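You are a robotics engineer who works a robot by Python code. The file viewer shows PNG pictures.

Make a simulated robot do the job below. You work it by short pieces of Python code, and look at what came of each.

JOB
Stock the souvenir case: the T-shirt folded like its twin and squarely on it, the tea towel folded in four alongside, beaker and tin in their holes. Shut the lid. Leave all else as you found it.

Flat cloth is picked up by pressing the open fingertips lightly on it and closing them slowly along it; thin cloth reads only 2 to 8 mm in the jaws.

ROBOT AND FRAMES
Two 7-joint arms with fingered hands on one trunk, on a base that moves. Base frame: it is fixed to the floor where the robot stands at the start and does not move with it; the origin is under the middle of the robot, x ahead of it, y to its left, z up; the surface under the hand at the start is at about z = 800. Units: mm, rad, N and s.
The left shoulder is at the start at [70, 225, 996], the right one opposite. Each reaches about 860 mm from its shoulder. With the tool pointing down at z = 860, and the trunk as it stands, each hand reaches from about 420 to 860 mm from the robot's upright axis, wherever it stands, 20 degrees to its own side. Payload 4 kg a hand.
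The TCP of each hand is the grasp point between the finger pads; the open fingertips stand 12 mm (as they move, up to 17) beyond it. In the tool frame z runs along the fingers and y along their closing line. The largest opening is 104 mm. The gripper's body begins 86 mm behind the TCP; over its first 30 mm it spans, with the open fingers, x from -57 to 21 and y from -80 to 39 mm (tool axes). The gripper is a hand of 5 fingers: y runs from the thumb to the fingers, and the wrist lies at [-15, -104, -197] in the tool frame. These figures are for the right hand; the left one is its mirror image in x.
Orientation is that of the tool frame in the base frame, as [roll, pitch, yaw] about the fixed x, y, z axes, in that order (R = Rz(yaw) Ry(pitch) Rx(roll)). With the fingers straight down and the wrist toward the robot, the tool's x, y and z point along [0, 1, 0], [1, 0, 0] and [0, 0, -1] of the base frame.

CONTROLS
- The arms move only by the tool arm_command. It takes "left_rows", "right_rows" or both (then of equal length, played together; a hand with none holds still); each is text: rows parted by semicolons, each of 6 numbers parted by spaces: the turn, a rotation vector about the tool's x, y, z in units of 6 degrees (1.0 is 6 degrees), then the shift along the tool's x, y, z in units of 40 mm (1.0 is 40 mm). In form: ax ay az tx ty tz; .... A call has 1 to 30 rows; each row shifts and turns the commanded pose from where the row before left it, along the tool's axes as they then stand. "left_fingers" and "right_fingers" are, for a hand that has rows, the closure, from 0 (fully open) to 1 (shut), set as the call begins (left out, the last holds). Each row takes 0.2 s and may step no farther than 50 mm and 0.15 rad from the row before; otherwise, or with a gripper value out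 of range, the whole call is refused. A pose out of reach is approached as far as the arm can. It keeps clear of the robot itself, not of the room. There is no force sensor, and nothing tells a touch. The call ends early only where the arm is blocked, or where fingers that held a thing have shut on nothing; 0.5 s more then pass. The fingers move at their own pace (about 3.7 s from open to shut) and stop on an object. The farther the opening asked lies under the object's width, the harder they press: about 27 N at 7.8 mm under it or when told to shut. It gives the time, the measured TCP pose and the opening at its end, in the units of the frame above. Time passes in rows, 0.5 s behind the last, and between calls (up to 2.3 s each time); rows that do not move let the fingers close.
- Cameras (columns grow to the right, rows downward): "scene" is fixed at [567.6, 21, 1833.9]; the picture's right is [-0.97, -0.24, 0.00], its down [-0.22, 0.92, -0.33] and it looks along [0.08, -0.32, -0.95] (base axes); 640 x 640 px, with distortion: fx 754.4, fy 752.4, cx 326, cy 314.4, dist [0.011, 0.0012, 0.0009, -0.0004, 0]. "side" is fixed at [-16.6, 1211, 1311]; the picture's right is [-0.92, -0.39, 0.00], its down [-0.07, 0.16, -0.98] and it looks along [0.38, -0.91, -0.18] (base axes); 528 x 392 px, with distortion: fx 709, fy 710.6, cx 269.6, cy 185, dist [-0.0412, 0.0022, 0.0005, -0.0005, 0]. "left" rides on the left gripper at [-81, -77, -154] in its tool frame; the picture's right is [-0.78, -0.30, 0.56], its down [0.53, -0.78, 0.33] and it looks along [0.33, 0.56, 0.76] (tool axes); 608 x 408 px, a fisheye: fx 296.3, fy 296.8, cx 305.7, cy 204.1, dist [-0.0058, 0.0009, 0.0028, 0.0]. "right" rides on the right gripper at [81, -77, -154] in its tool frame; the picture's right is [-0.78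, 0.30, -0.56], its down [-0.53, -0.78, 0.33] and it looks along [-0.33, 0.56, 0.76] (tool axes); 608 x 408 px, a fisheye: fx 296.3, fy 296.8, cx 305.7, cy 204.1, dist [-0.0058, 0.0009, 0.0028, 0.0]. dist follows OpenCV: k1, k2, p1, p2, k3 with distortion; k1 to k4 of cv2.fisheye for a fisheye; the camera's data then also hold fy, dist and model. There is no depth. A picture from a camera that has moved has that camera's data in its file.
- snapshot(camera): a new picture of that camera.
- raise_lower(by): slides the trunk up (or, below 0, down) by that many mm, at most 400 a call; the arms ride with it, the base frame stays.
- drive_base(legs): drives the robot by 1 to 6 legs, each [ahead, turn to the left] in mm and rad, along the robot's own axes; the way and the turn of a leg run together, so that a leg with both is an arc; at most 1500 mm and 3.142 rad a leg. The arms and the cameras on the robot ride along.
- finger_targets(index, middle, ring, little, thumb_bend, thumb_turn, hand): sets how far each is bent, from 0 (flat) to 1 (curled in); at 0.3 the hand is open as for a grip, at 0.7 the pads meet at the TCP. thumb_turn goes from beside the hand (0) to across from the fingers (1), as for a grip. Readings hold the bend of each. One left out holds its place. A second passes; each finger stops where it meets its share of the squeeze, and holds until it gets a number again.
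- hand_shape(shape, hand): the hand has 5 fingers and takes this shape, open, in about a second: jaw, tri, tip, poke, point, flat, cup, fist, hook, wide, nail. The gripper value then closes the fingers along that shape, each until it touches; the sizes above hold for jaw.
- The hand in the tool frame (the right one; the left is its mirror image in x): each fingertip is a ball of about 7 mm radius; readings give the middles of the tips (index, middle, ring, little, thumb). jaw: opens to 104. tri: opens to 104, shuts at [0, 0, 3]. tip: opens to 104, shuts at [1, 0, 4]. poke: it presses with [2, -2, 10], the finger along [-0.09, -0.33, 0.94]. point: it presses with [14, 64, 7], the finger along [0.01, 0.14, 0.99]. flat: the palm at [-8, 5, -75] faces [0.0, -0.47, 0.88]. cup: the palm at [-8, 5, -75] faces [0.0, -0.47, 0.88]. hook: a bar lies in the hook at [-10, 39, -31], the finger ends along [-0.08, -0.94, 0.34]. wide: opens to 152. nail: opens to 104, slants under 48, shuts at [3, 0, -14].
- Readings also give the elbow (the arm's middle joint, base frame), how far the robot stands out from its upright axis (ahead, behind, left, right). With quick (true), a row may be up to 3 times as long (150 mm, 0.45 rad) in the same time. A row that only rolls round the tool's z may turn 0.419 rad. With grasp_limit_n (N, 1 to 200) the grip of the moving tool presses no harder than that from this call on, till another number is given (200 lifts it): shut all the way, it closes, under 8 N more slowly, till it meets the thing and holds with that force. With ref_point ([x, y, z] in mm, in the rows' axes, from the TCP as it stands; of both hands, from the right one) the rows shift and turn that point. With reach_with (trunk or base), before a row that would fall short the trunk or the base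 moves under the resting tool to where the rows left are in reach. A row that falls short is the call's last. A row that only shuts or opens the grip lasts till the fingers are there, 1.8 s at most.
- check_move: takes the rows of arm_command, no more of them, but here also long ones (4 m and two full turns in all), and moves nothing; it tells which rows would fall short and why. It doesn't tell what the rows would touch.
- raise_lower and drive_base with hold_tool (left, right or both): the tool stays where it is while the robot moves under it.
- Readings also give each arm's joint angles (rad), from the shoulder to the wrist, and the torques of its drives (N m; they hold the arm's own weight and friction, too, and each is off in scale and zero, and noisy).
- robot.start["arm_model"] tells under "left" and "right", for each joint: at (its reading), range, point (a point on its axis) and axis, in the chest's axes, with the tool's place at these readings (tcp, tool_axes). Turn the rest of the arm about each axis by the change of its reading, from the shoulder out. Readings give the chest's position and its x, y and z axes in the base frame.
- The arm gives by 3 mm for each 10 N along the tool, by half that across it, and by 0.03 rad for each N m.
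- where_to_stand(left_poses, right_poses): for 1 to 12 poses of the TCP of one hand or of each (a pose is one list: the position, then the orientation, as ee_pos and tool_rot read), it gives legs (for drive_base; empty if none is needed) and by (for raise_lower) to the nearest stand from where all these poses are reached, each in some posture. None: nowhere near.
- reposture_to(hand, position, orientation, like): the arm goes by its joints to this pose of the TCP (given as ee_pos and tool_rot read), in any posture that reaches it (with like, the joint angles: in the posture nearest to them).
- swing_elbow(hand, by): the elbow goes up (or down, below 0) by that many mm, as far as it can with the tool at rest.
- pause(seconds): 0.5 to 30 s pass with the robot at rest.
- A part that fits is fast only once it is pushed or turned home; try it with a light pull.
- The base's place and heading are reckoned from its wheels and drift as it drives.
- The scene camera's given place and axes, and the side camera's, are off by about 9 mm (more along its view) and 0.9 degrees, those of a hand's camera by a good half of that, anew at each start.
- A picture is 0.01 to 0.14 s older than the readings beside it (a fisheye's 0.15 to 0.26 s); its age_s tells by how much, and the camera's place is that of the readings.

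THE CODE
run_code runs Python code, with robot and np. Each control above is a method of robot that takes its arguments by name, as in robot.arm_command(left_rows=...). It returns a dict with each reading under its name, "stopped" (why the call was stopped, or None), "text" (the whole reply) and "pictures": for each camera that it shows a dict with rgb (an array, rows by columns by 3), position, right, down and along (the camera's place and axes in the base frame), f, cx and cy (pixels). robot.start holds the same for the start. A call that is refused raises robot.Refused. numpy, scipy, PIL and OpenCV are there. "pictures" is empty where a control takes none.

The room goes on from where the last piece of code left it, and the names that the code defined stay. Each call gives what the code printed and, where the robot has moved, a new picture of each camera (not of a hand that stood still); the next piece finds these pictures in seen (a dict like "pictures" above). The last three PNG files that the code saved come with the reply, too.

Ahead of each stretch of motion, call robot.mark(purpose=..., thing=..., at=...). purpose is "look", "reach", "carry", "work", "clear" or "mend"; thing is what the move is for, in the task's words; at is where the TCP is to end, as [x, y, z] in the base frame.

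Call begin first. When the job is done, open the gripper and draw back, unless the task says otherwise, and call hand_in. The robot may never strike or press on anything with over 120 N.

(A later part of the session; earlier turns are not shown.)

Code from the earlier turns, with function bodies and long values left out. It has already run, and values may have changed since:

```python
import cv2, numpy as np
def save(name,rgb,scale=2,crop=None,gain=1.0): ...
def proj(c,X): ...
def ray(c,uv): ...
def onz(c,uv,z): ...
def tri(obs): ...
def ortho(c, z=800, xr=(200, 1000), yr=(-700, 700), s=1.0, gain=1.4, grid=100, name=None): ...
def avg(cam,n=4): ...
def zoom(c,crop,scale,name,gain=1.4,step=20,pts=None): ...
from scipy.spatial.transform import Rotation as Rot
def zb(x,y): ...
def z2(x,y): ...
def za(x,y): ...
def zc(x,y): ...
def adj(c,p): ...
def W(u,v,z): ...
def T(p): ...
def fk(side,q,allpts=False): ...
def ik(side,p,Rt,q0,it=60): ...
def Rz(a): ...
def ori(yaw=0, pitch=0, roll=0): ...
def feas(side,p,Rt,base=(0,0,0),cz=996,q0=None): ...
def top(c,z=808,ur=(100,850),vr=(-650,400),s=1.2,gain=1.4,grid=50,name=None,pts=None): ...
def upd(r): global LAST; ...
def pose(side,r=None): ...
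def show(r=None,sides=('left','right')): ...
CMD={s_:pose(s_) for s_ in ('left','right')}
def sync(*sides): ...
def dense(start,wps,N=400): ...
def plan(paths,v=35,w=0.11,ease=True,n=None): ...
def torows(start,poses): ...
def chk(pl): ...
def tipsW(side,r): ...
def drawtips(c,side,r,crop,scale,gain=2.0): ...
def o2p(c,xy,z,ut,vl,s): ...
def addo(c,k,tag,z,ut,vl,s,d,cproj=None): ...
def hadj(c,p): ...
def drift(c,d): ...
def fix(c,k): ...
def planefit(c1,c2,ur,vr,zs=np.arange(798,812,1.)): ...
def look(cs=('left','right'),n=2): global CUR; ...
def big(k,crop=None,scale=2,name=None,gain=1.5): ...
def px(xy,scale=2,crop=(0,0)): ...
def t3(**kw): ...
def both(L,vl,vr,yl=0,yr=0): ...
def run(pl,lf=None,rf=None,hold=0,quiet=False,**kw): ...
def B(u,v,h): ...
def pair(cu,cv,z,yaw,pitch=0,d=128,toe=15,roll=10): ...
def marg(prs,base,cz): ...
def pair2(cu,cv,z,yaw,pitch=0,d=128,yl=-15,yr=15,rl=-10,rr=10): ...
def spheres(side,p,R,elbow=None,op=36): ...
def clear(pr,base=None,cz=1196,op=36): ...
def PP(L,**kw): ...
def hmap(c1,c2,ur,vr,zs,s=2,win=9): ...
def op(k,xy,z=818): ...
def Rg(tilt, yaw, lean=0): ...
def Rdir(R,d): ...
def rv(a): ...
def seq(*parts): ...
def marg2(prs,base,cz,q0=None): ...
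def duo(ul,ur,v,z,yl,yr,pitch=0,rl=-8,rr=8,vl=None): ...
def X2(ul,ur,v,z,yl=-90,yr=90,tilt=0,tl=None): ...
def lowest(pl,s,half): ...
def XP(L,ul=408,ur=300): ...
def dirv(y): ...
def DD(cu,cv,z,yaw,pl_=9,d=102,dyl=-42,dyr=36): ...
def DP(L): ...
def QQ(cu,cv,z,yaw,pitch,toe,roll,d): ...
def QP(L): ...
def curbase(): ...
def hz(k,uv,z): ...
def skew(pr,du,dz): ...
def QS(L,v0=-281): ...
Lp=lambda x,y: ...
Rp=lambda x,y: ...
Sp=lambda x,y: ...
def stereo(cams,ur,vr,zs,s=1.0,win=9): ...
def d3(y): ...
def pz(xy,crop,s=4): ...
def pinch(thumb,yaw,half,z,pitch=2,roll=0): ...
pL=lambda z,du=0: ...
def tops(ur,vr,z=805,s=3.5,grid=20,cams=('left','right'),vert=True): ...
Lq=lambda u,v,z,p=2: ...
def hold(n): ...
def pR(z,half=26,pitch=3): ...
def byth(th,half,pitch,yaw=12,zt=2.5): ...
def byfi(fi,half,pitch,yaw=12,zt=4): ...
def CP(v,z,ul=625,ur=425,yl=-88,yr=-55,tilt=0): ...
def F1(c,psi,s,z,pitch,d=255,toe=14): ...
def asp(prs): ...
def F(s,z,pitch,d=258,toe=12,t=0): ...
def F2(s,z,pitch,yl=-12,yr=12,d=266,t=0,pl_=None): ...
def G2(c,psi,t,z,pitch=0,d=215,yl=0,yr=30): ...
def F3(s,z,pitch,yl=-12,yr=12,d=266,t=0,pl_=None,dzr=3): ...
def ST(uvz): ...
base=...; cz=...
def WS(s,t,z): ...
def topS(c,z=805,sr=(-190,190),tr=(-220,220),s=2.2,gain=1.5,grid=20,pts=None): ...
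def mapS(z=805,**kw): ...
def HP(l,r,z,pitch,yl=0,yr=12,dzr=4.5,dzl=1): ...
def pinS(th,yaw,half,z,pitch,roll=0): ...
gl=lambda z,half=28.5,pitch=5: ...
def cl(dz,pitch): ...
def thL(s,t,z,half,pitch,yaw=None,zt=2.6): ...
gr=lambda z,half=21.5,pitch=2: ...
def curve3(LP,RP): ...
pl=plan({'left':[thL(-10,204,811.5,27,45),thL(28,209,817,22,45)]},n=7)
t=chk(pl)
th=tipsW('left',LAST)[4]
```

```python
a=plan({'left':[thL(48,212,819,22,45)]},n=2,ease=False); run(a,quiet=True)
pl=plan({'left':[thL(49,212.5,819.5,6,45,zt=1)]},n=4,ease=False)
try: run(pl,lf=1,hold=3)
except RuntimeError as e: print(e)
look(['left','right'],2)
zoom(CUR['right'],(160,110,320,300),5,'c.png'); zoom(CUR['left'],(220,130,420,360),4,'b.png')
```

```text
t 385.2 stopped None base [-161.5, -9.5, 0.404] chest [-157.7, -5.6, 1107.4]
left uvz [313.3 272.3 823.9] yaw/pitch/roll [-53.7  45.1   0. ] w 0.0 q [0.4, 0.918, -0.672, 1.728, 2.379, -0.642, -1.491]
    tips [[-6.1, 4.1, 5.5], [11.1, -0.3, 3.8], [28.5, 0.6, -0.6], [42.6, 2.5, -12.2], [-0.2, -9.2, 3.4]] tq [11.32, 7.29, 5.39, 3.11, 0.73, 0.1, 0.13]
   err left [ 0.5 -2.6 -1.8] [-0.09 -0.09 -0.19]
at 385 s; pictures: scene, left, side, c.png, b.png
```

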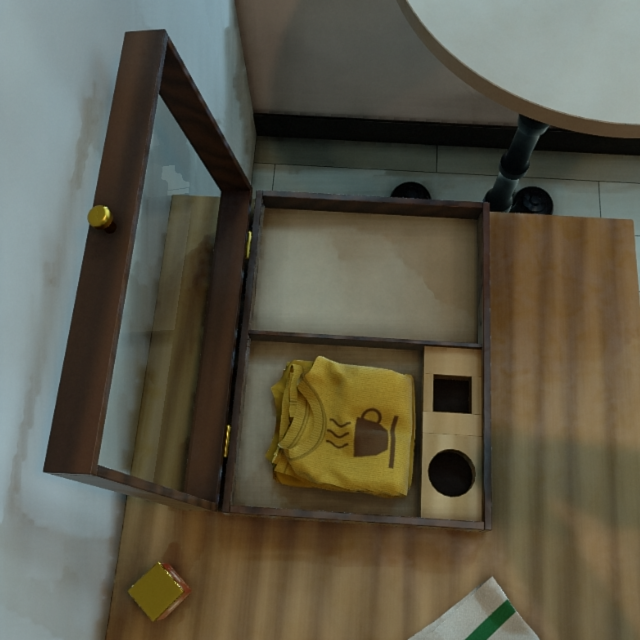

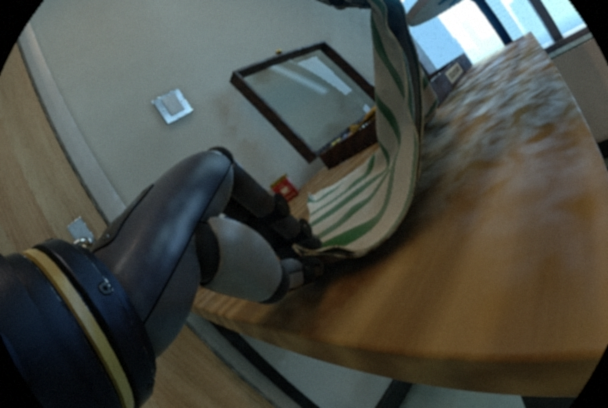

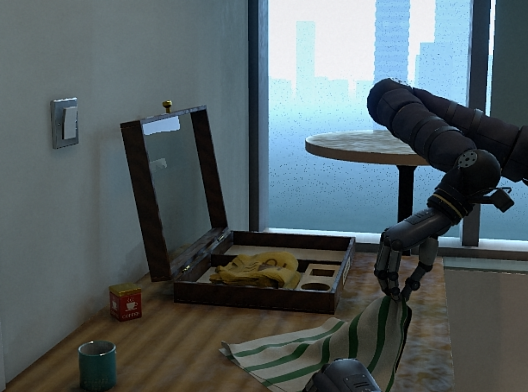

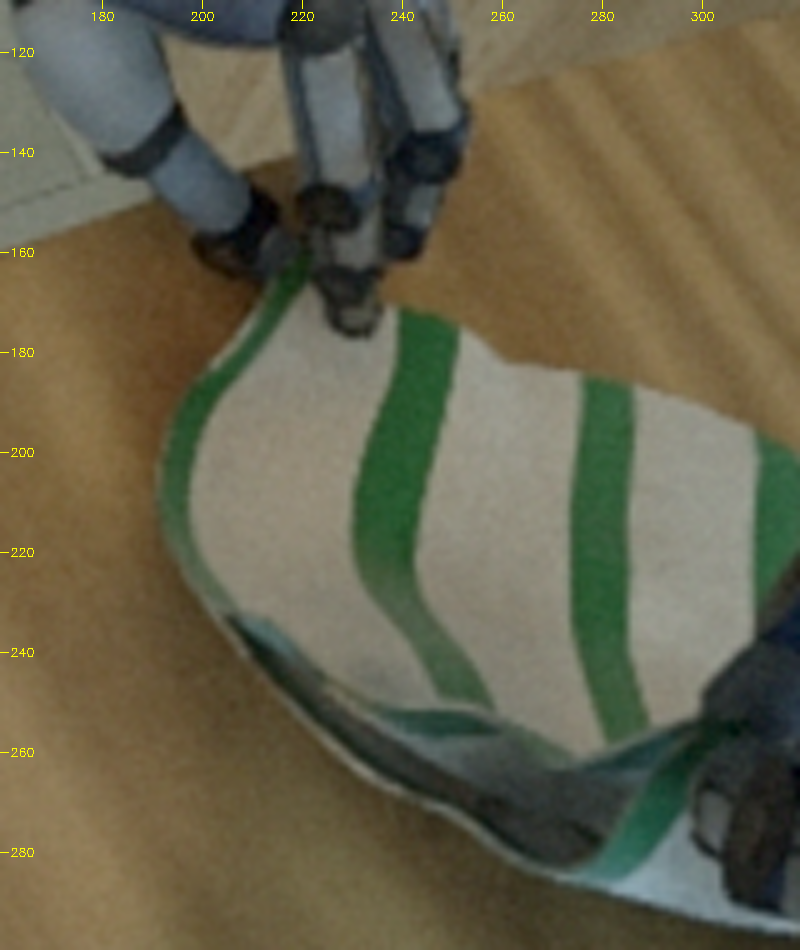

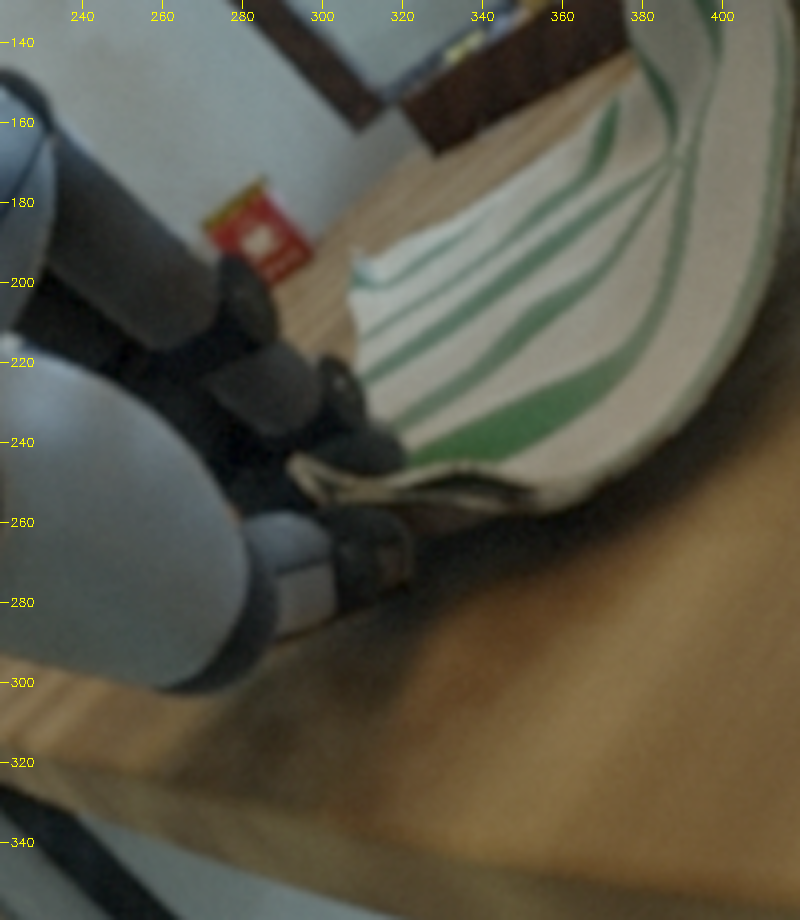

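```python
base,cz=curbase(); bT=T(np.array([base[0],base[1],0]))[:2]; bh=base[2]-10.5; print(bT,bh,cz)
def PP(c,psi,z,pl_=30,pr_=0,tr=15,d=218,yl=0,yr=78,dzr=3):
    """pair facing psi; right hand toed in by yr; tr: tilt of the right hand about the pair's axis (fingers ahead +)"""
    c=np.array(c,float); ax=dirv(psi+90); l=c+ax*d/2; r=c-ax*d/2
    Rt=Rot.from_rotvec(-d3(psi+90)*np.radians(tr)).as_matrix()
    return {'left':(W(l[0],l[1],z+1),ori(psi+yl,pl_)),'right':(W(r[0],r[1],z+dzr),Rt@ori(psi+yr,pr_))}
def sim(b,h,legs):
    b=np.array(b,float)
    for a,t in legs:
        for i in range(50): b=b+a/50*dirv(h+np.degrees(t)/100); h+=np.degrees(t)/50
    return b.round(0),round(h,1)
ride=PP(bT+540*dirv(bh)+60*dirv(bh+90),bh-55,1205,30,8,10)
print(marg([PP((300,195),-50,980,38,8,3),PP((330,190),-46,1090,33,8,8),ride],base,cz).round(2),clear(ride,base,cz,8))
res=[]
comp=[PP((522,-425),-90,1190,30,8,10),PP((522,-430),-90,1125,30,8,10),PP((522,-590),-90,975,30,5,10),PP((522,-520),-90,930,15,3,0),PP((522,-440),-90,835,5,0,0)]
for bu in (-40,0,30):
  for bv in (-100,-140,-190):
    for h in (-25,-35,-45):
        m=marg([ride],base,cz); 
        m=marg2(comp,B(bu,bv,h),cz); res.append((round(float(m.min()),2),bu,bv,h,m.round(2)))
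res.sort(key=lambda x:-x[0])
for r in res[:8]: print(r)
for legs in ([[20,-1.1],[215,0.27]],[[0,-1.1],[227,0.27]],[[0,-1.0],[227,0.1]]): print(legs,sim(bT,bh,legs))
```

```text
[-160.52690506   20.09011575] 12.647494923285262 1107.4
[0.77 0.17 0.86 0.34 0.88 0.55] (137, 0, 10)
(0.64, 0, -100, -45, array([0.87, 0.64, 0.97, 0.71, 0.8 , 0.89, 0.94, 0.82, 1.09, 0.75]))
(0.63, 30, -100, -45, array([0.9 , 0.63, 1.  , 0.67, 0.86, 0.78, 0.99, 0.71, 1.13, 0.65]))
(0.6, 0, -140, -45, array([0.83, 0.6 , 0.92, 0.64, 0.96, 0.8 , 1.08, 0.75, 1.13, 0.68]))
(0.6, 30, -140, -45, array([0.87, 0.61, 0.93, 0.65, 1.01, 0.69, 1.12, 0.64, 1.07, 0.6 ]))
(0.57, 30, -190, -45, array([0.81, 0.58, 0.84, 0.6 , 1.1 , 0.61, 1.03, 0.57, 0.94, 0.57]))
(0.56, -40, -190, -35, array([0.79, 0.56, 0.91, 0.64, 0.68, 0.71, 0.82, 0.68, 0.97, 0.7 ]))
(0.56, 0, -140, -35, array([0.85, 0.56, 0.97, 0.61, 0.59, 0.63, 0.74, 0.58, 0.89, 0.56]))
(0.52, 0, -190, -35, array([0.8 , 0.55, 0.91, 0.61, 0.79, 0.55, 0.91, 0.52, 1.05, 0.54]))
[[20, -1.1], [215, 0.27]] (array([  15., -131.]), np.float64(-34.9))
[[0, -1.1], [227, 0.27]] (array([   6., -133.]), np.float64(-34.9))
[[0, -1.0], [227, 0.1]] (array([   9., -131.]), np.float64(-38.9))
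at 385 s; pictures: none, as the robot has not moved
```

```python
ride=PP(bT+575*dirv(bh)+100*dirv(bh+90),bh-49,1205,30,8,10,d=214)
prs=[PP((296,203),-52,975,38,8,3,d=205,yr=80),PP((335,205),-45,1090,33,8,8,d=212),ride]
robot.mark(purpose='carry',thing='tea towel',at=list(map(float,ride['left'][0])))
pl=plan(asp(prs),v=30)
pp=[{'left':a,'right':b_} for a,b_ in zip(pl['left'],pl['right'])]
t=chk(pl); print(t[:200],len(pp),[round(float(np.linalg.norm(p['left'][0]-p['right'][0]))) for p in pp],min(clear(p,base,cz,8)[0] for p in pp))
if t.startswith('every row'):
    run(pl,lf=1,rf=1)
    look(['left','right','side'],2)
    big('left',name='b.png'); big('right',name='c.png'); big('side',name='a.png',gain=1.8)
```

```text
every row is in reach
left fingertips at the last pose, as now bent (base frame): [[377.0, 395.0, 1202.0], [381.0, 413.0, 1201.0], [387.0, 429.0, 1204.0], [390.0, 444.0, 1216.0], [369.0, 407.0, 1196.0 17 [199, 194, 192, 193, 196, 200, 206, 210, 211, 211, 211, 213, 214, 215, 214, 214, 214] 135
t 389.1 stopped None base [-161.6, -9.5, 0.404] chest [-157.6, -5.6, 1106.4]
left uvz [ 442.8  328.1 1203.6] yaw/pitch/roll [-36.3  29.9  -0.1] w 0.0 q [1.717, 0.777, -1.096, 1.347, 1.84, -1.023, -0.262]
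    tips [[-7.4, 4.0, 5.2], [9.2, -3.5, 3.2], [28.5, 0.6, -0.6], [42.6, 2.5, -12.2], [0.9, -5.9, 2.6]] tq [16.72, -0.73, 5.57, 0.23, 0.16, 1.17, 0.08]
right uvz [ 316.7  157.5 1204. ] yaw/pitch/roll [42.9  9.5 -9.7] w 4.2 q [2.238, 0.363, -1.468, 1.717, 1.515, -1.403, 0.878]
    tips [[2.2, 8.8, 1.9], [-10.5, 6.9, 3.7], [-27.6, 3.1, 0.4], [-43.6, 4.3, -11.7], [-1.5, -3.1, 0.1]] tq [13.19, 1.6, 6.04, -3.47, -0.86, 0.53, 0.0]
   err left [ 0.8 -1.6 -2.4] [-0.05  0.15  0.02]
   err right [ 1.5  0.1 -4. ] [-0.21  0.43 -0.23]
at 390 s; pictures: scene, right, left, side, b.png, c.png, a.png
```

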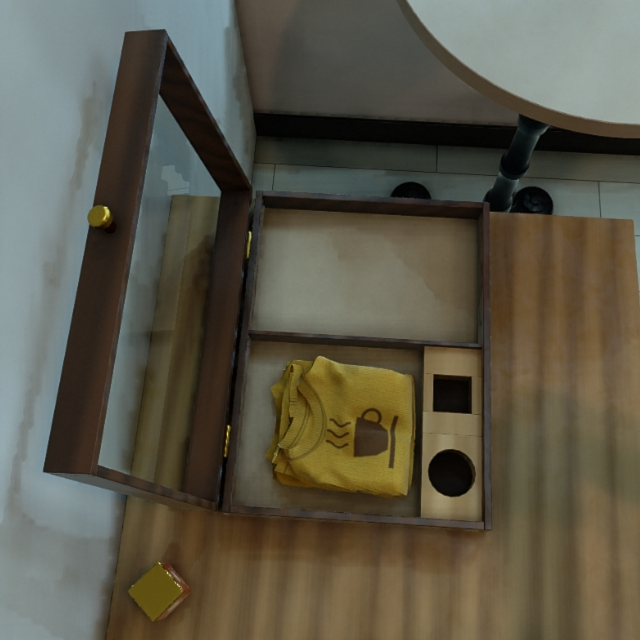

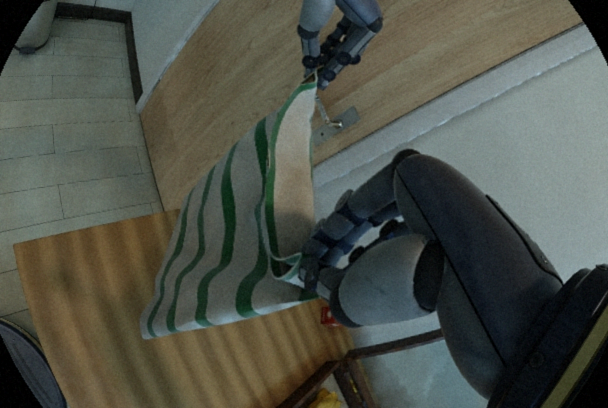

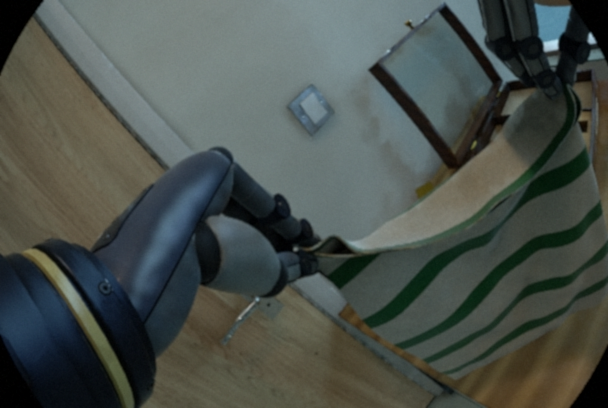

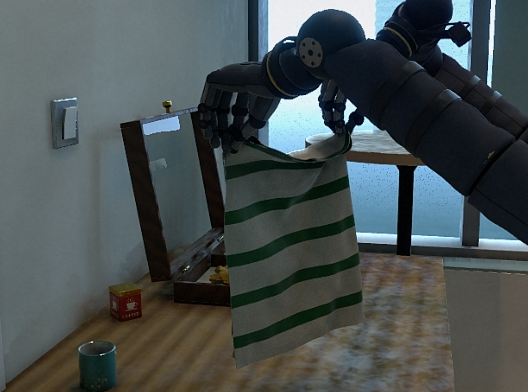

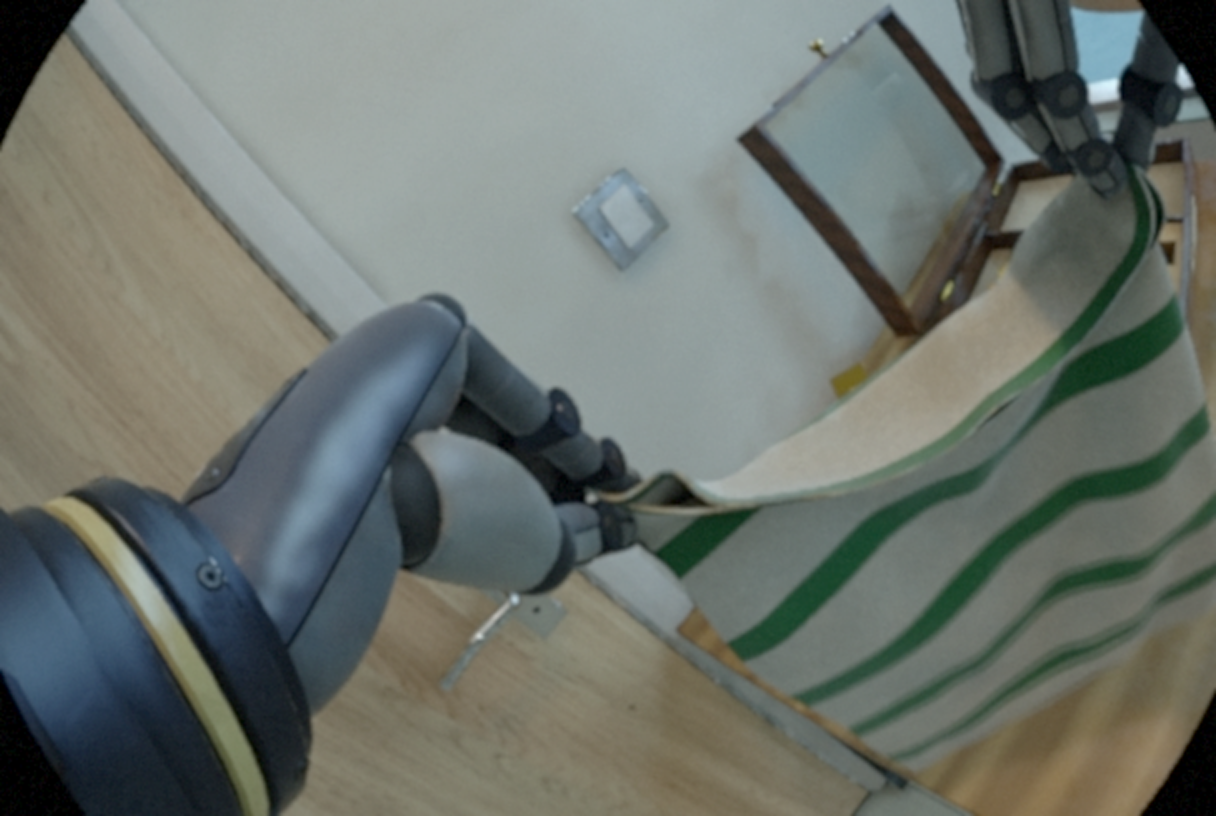

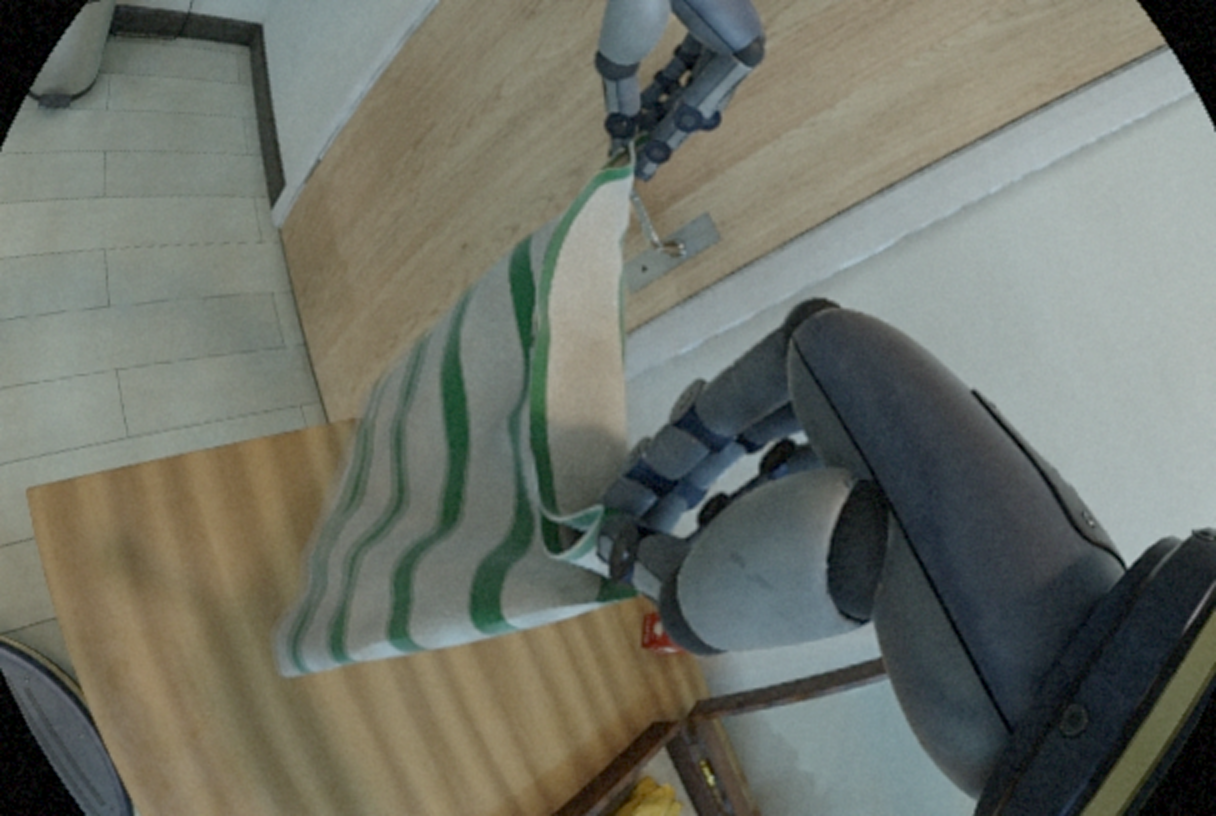

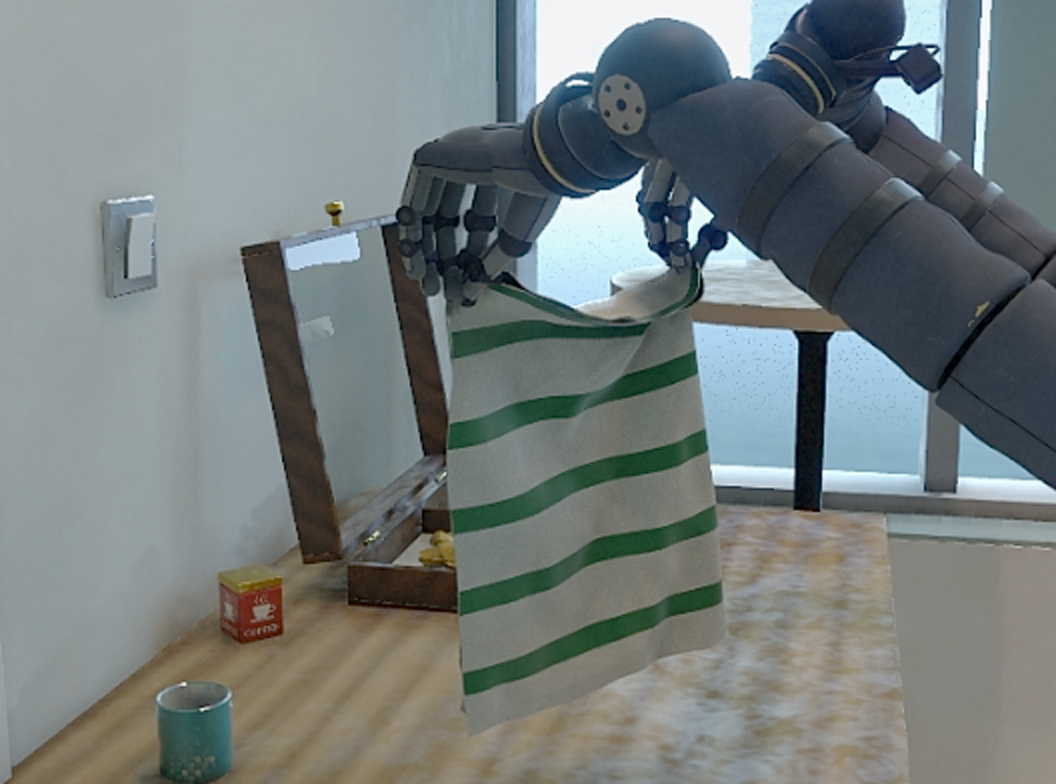

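```python
old={s:pose(s) for s in ('left','right')}; oc=dict(CMD)
def recmd(old,oc):
    """keep the sag offset: the command rides with the measured pose"""
    for s in old:
        p,R=pose(s); D=R@old[s][1].T; CMD[s]=(p+D@(oc[s][0]-old[s][0]),D@oc[s][1])
robot.mark(purpose='carry',thing='tea towel',at=list(map(float,W(630,-425,1204))))
r=upd(robot.drive_base(legs=[[0,-0.96],[212,0]])); recmd(old,oc); show(); base,cz=curbase()
print(T(np.array([base[0],base[1],0])),base[2]-10.5); print(r['text'].split('\n')[-1])
look(['left','right','side','scene'],2)
big('left',name='b.png'); big('right',name='c.png'); big('scene',name='a.png')
```

```text
t 395.1 stopped None base [16.2, -120.3, -0.571] chest [19.0, -117.4, 1106.5]
left uvz [ 584.6 -444.8 1204.7] yaw/pitch/roll [-92.3  30.3  -0.1] w 0.0 q [1.712, 0.78, -1.089, 1.353, 1.84, -1.018, -0.262]
    tips [[-7.4, 4.0, 5.2], [9.2, -3.5, 3.2], [28.5, 0.6, -0.6], [42.6, 0.7, -12.3], [0.9, -5.9, 2.6]] tq [16.31, -1.5, 6.05, -0.18, 0.25, 1.2, 0.16]
right uvz [ 372.3 -436.5 1204.4] yaw/pitch/roll [-13.1   9.6  -9.6] w 4.2 q [2.236, 0.365, -1.466, 1.719, 1.511, -1.401, 0.88]
    tips [[2.2, 8.8, 1.9], [-11.3, 7.4, 2.7], [-27.6, 3.1, 0.4], [-43.6, 4.3, -11.7], [-1.5, -3.1, 0.1]] tq [12.96, 0.96, 5.99, -3.69, -0.83, 0.44, 0.01]
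[  -5.99420421 -121.23778089    0.        ] -43.215890101970004
chest axes: [[0.8419, -0.5396, 0.0006], [0.5396, 0.8419, -0.0001], [-0.0005, 0.0004, 1.0]]
at 396 s; pictures: scene, right, left, side, b.png, c.png, a.png
```

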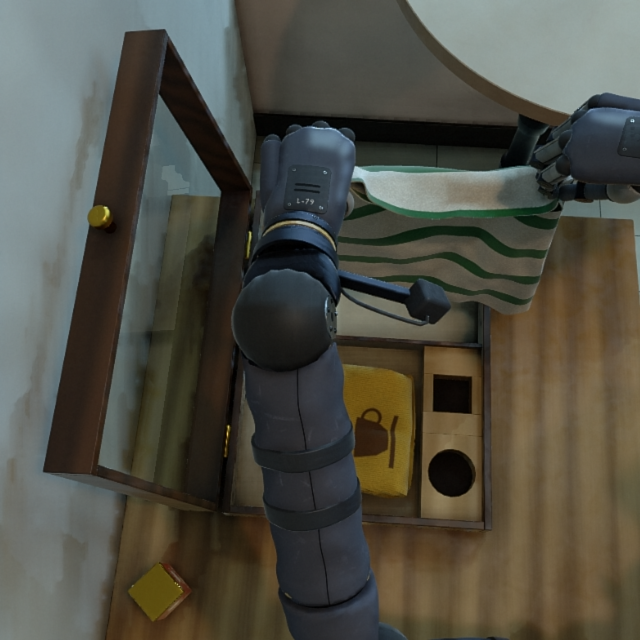

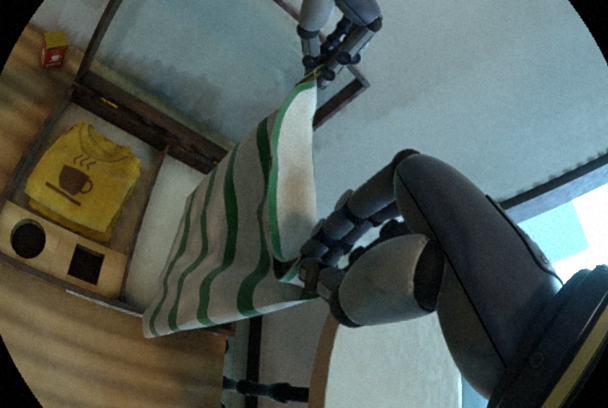

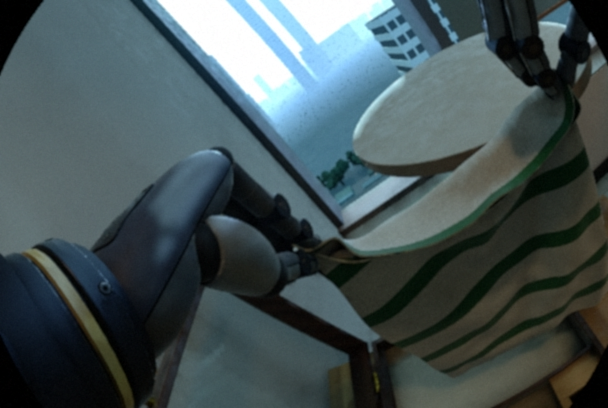

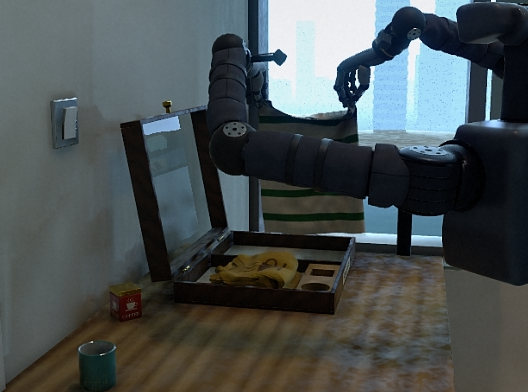

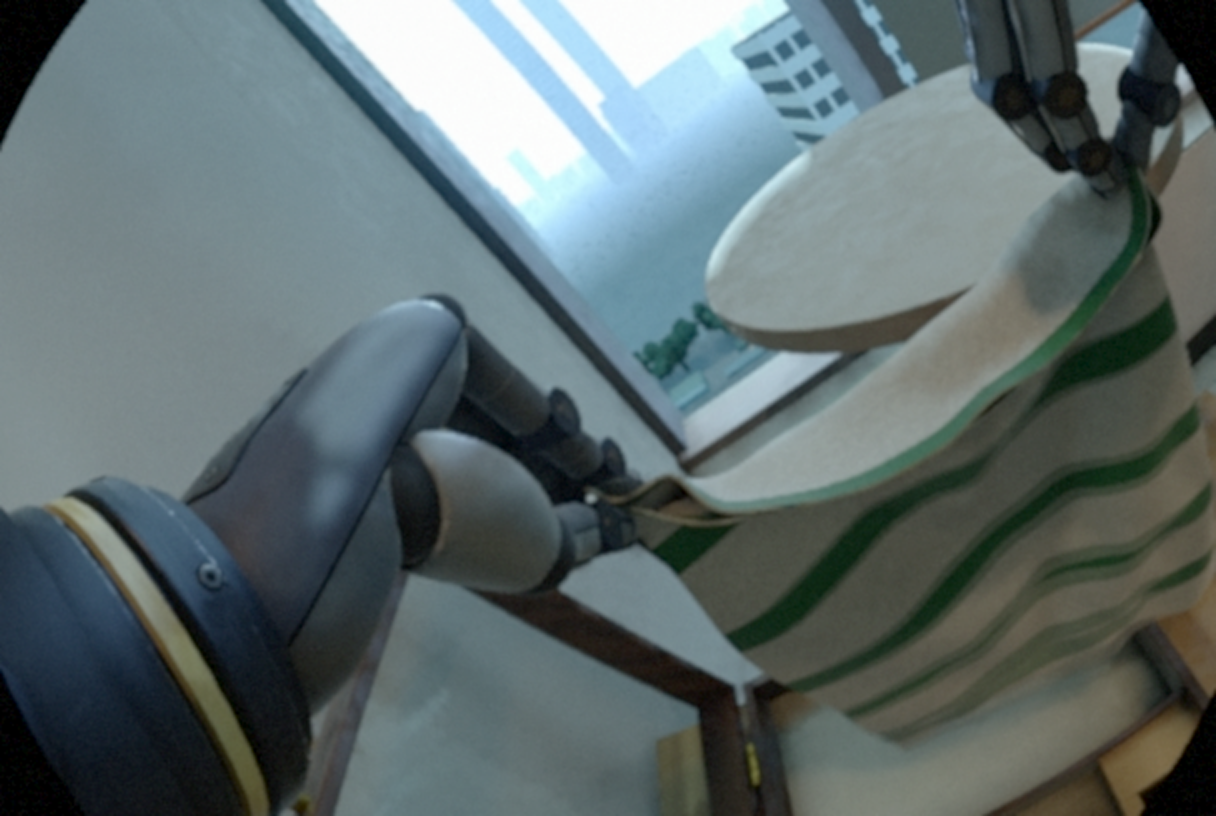

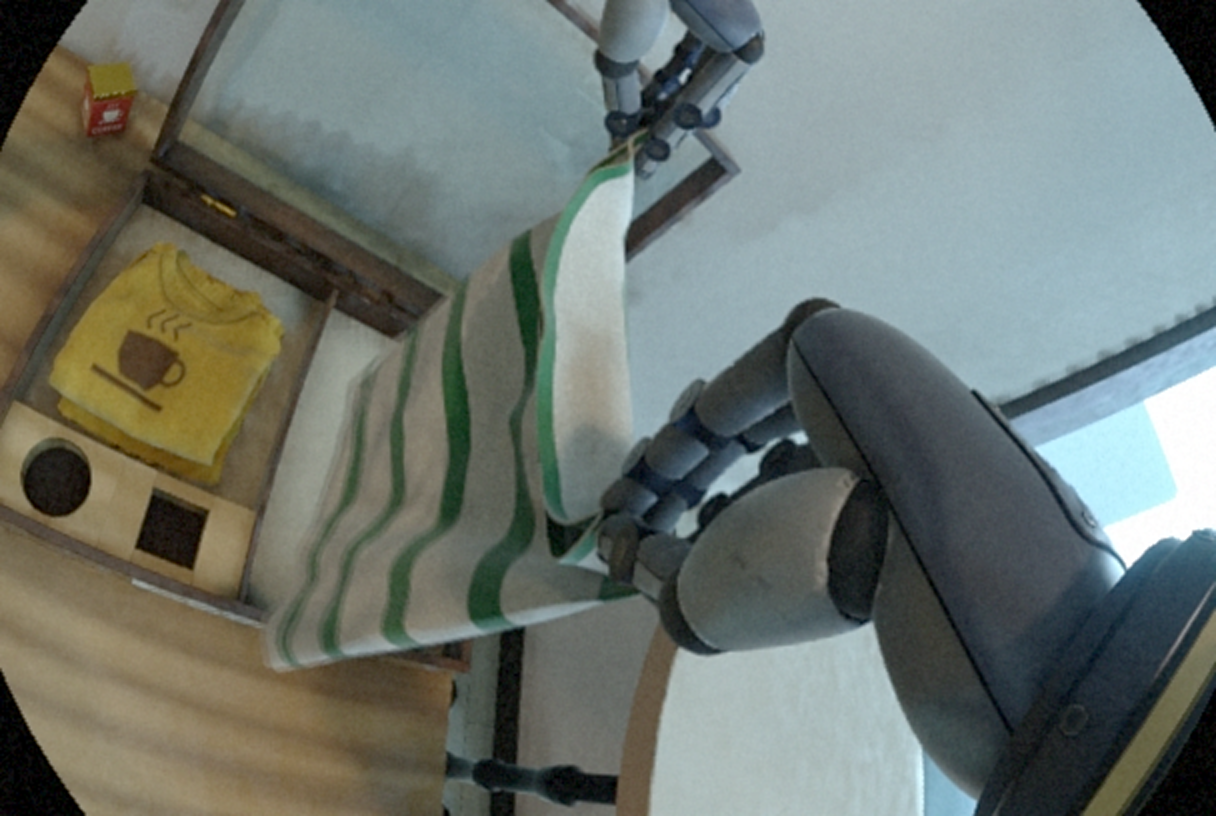

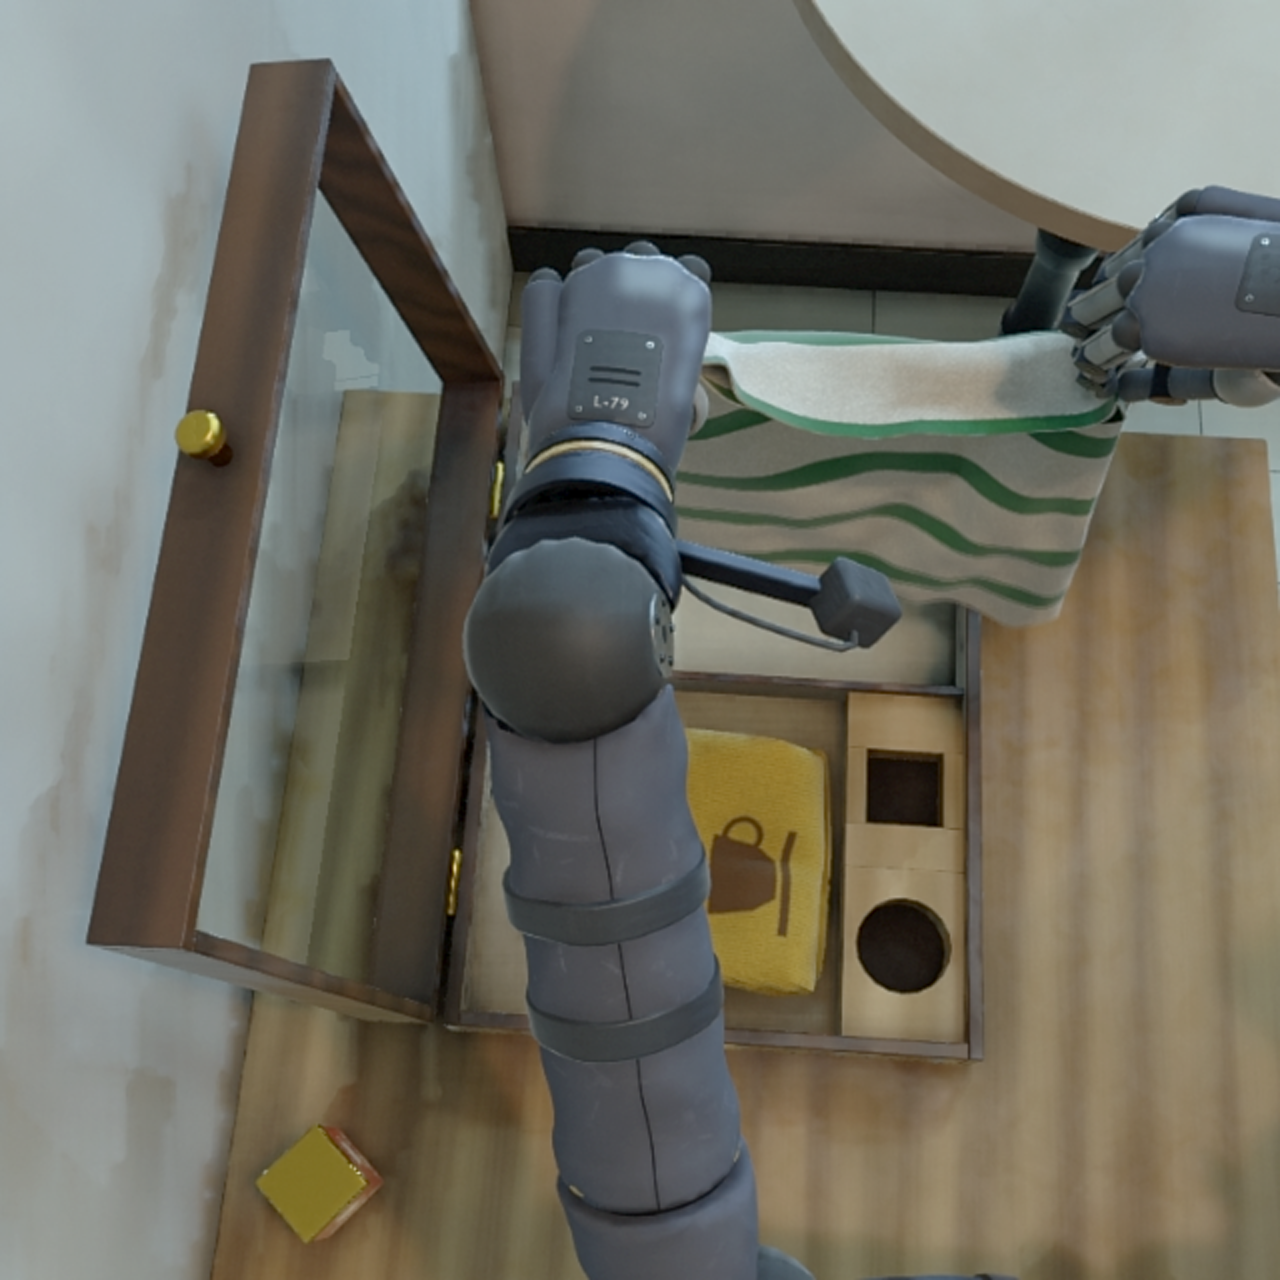

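```python
look(['left','right','scene','side'],3)
print('elbows',T(np.array(LAST['left_elbow'])),T(np.array(LAST['right_elbow'])))
print('hole',hz('right',px((56,477)),834),hz('scene',px((903,945)),834))
for r_,s_ in [((152,488),(943,826)),((209,512),(943,755)),((191,568),(867,749)),((136,548),(865,822))]: print(hz('right',px(r_),834),hz('scene',px(s_),834))
# rim (top edge) in left and scene
Lp=[(706,272),(716,310),(760,330),(820,331),(900,314),(960,293),(730,213),(780,170),(860,117),(950,72),(1110,45)]
Sp=[(810,0),(840,50),(885,105),(940,155),(1010,195),(1090,222)]
from scipy.optimize import least_squares
def res(x):
    z=x[3]; A=[hz('left',px(p),z)[:2] for p in Lp]+[hz('scene',px(p),z)[:2] for p in Sp]
    return np.linalg.norm(np.array(A)-x[:2],axis=1)-x[2]
for z in (1020,1035,1050,1065):
    s_=least_squares(lambda x:res(np.r_[x,z]),[270,-875,265],diff_step=1e-2); print(z,s_.x.round(0),round(float(np.sqrt((s_.fun**2).mean())),1))
for p in [(1056,618),(1010,627)]:
    print([hz('scene',px(p),z) for z in (880,895)])
print(t3(scene=px((1056,618)),right=px((278,670)),side=(364,231)))
```

```text
elbows [ 530.09680737   -9.76600287 1151.        ] [   6.72492941 -572.81740138 1303.        ]
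hole [ 414.7 -226.1  834. ] [ 415.1 -225.5  834. ]
[ 439.1 -304.3  834. ] [ 389.6 -305.4  834. ]
[ 439.3 -355.8  834. ] [ 389.8 -354.1  834. ]
[ 391.1 -353.6  834. ] [ 440.9 -354.8  834. ]
[ 389.8 -306.4  834. ] [ 441.2 -304.6  834. ]
1020 [  196. -1028.   379.] 19.5
1035 [ 213. -992.  357.] 15.5
1050 [ 229. -956.  334.] 11.8
1065 [ 246. -920.  311.] 8.8
[array([ 323.7, -440.6,  880. ]), array([ 327.6, -434.9,  895. ])]
[array([ 354.2, -432.2,  880. ]), array([ 357.6, -426.6,  895. ])]
(array([ 330., -425.,  910.]), [4.3, 4.2, 0.4])
at 397 s; pictures: none, as the robot has not moved
```

```python
for z in (1080,1095,1110,1125):
    s_=least_squares(lambda x:res(np.r_[x,z]),[270,-875,265],diff_step=1e-2); print(z,s_.x.round(0),round(float(np.sqrt((s_.fun**2).mean())),1))
th=np.radians(np.arange(0,360,6))
def ring(c,z): return np.array([W(c[0]+c[2]*np.cos(a),c[1]+c[2]*np.sin(a),z) for a in th])
best=min(((least_squares(lambda x:res(np.r_[x,z]),[270,-875,265],diff_step=1e-2),z) for z in range(1070,1130,5)),key=lambda x:x[0].cost); RT=best[0].x; RZ=best[1]; print(RT,RZ)
zoom(CUR['left'],(330,0,608,220),4,'b.png',pts=proj(CUR['left'],ring(RT,RZ)))
zoom(CUR['right'],(260,280,500,408),4,'c.png',pts=np.vstack([proj(CUR['right'],ring(RT,RZ)),proj(CUR['right'],ring(RT,RZ-30))]))
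zoom(CUR['scene'],(380,0,640,160),4,'a.png',pts=np.vstack([proj(CUR['scene'],ring(RT,RZ)),proj(CUR['scene'],ring(RT,RZ-30))]))
```

```text
1080 [ 263. -884.  289.] 7.3
1095 [ 280. -847.  266.] 8.2
1110 [ 296. -811.  244.] 10.8
1125 [ 312. -773.  222.] 14.1
[ 262.99890138 -883.90314955  288.68006129] 1080
at 397 s; pictures: b.png, c.png, a.png
```

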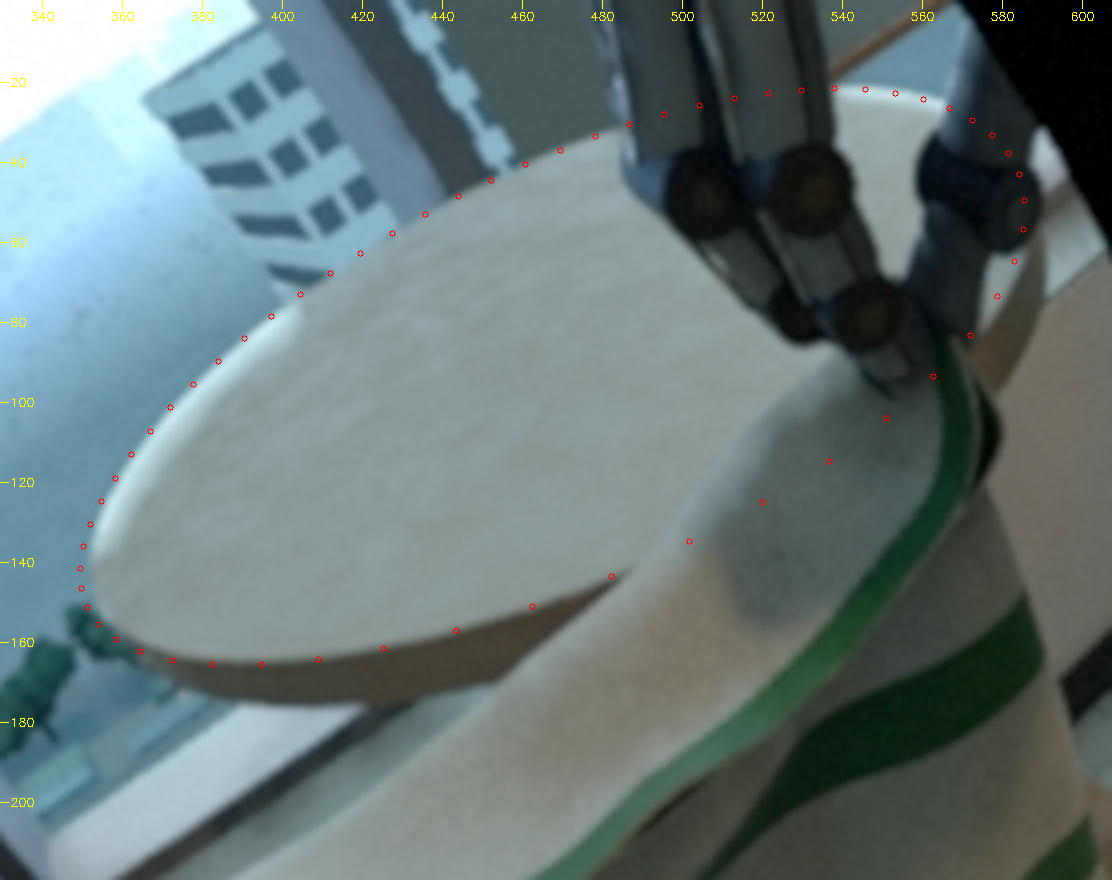

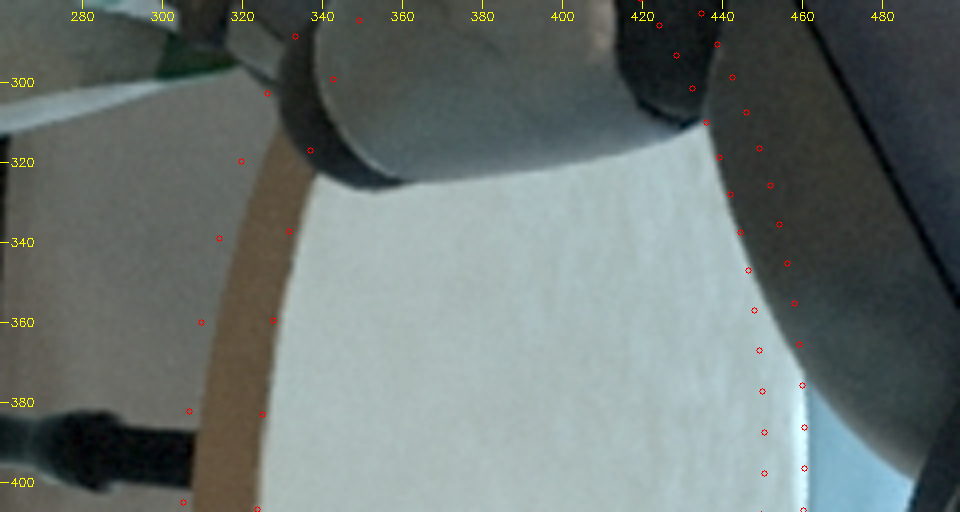

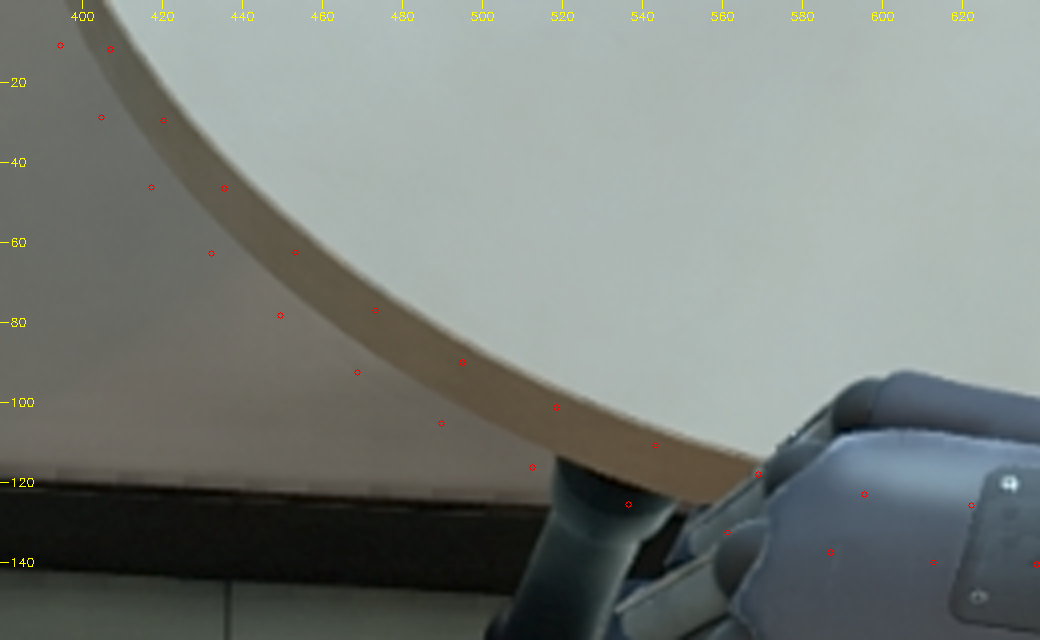

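```python
look(['left','right','scene','side'],2)
zoom(CUR['side'],(240,90,380,250),6,'a.png',gain=1.8); zoom(CUR['left'],(330,270,608,408),4,'b.png'); zoom(CUR['right'],(120,130,280,350),5,'c.png')
```

```text
at 397 s; pictures: a.png, b.png, c.png
```

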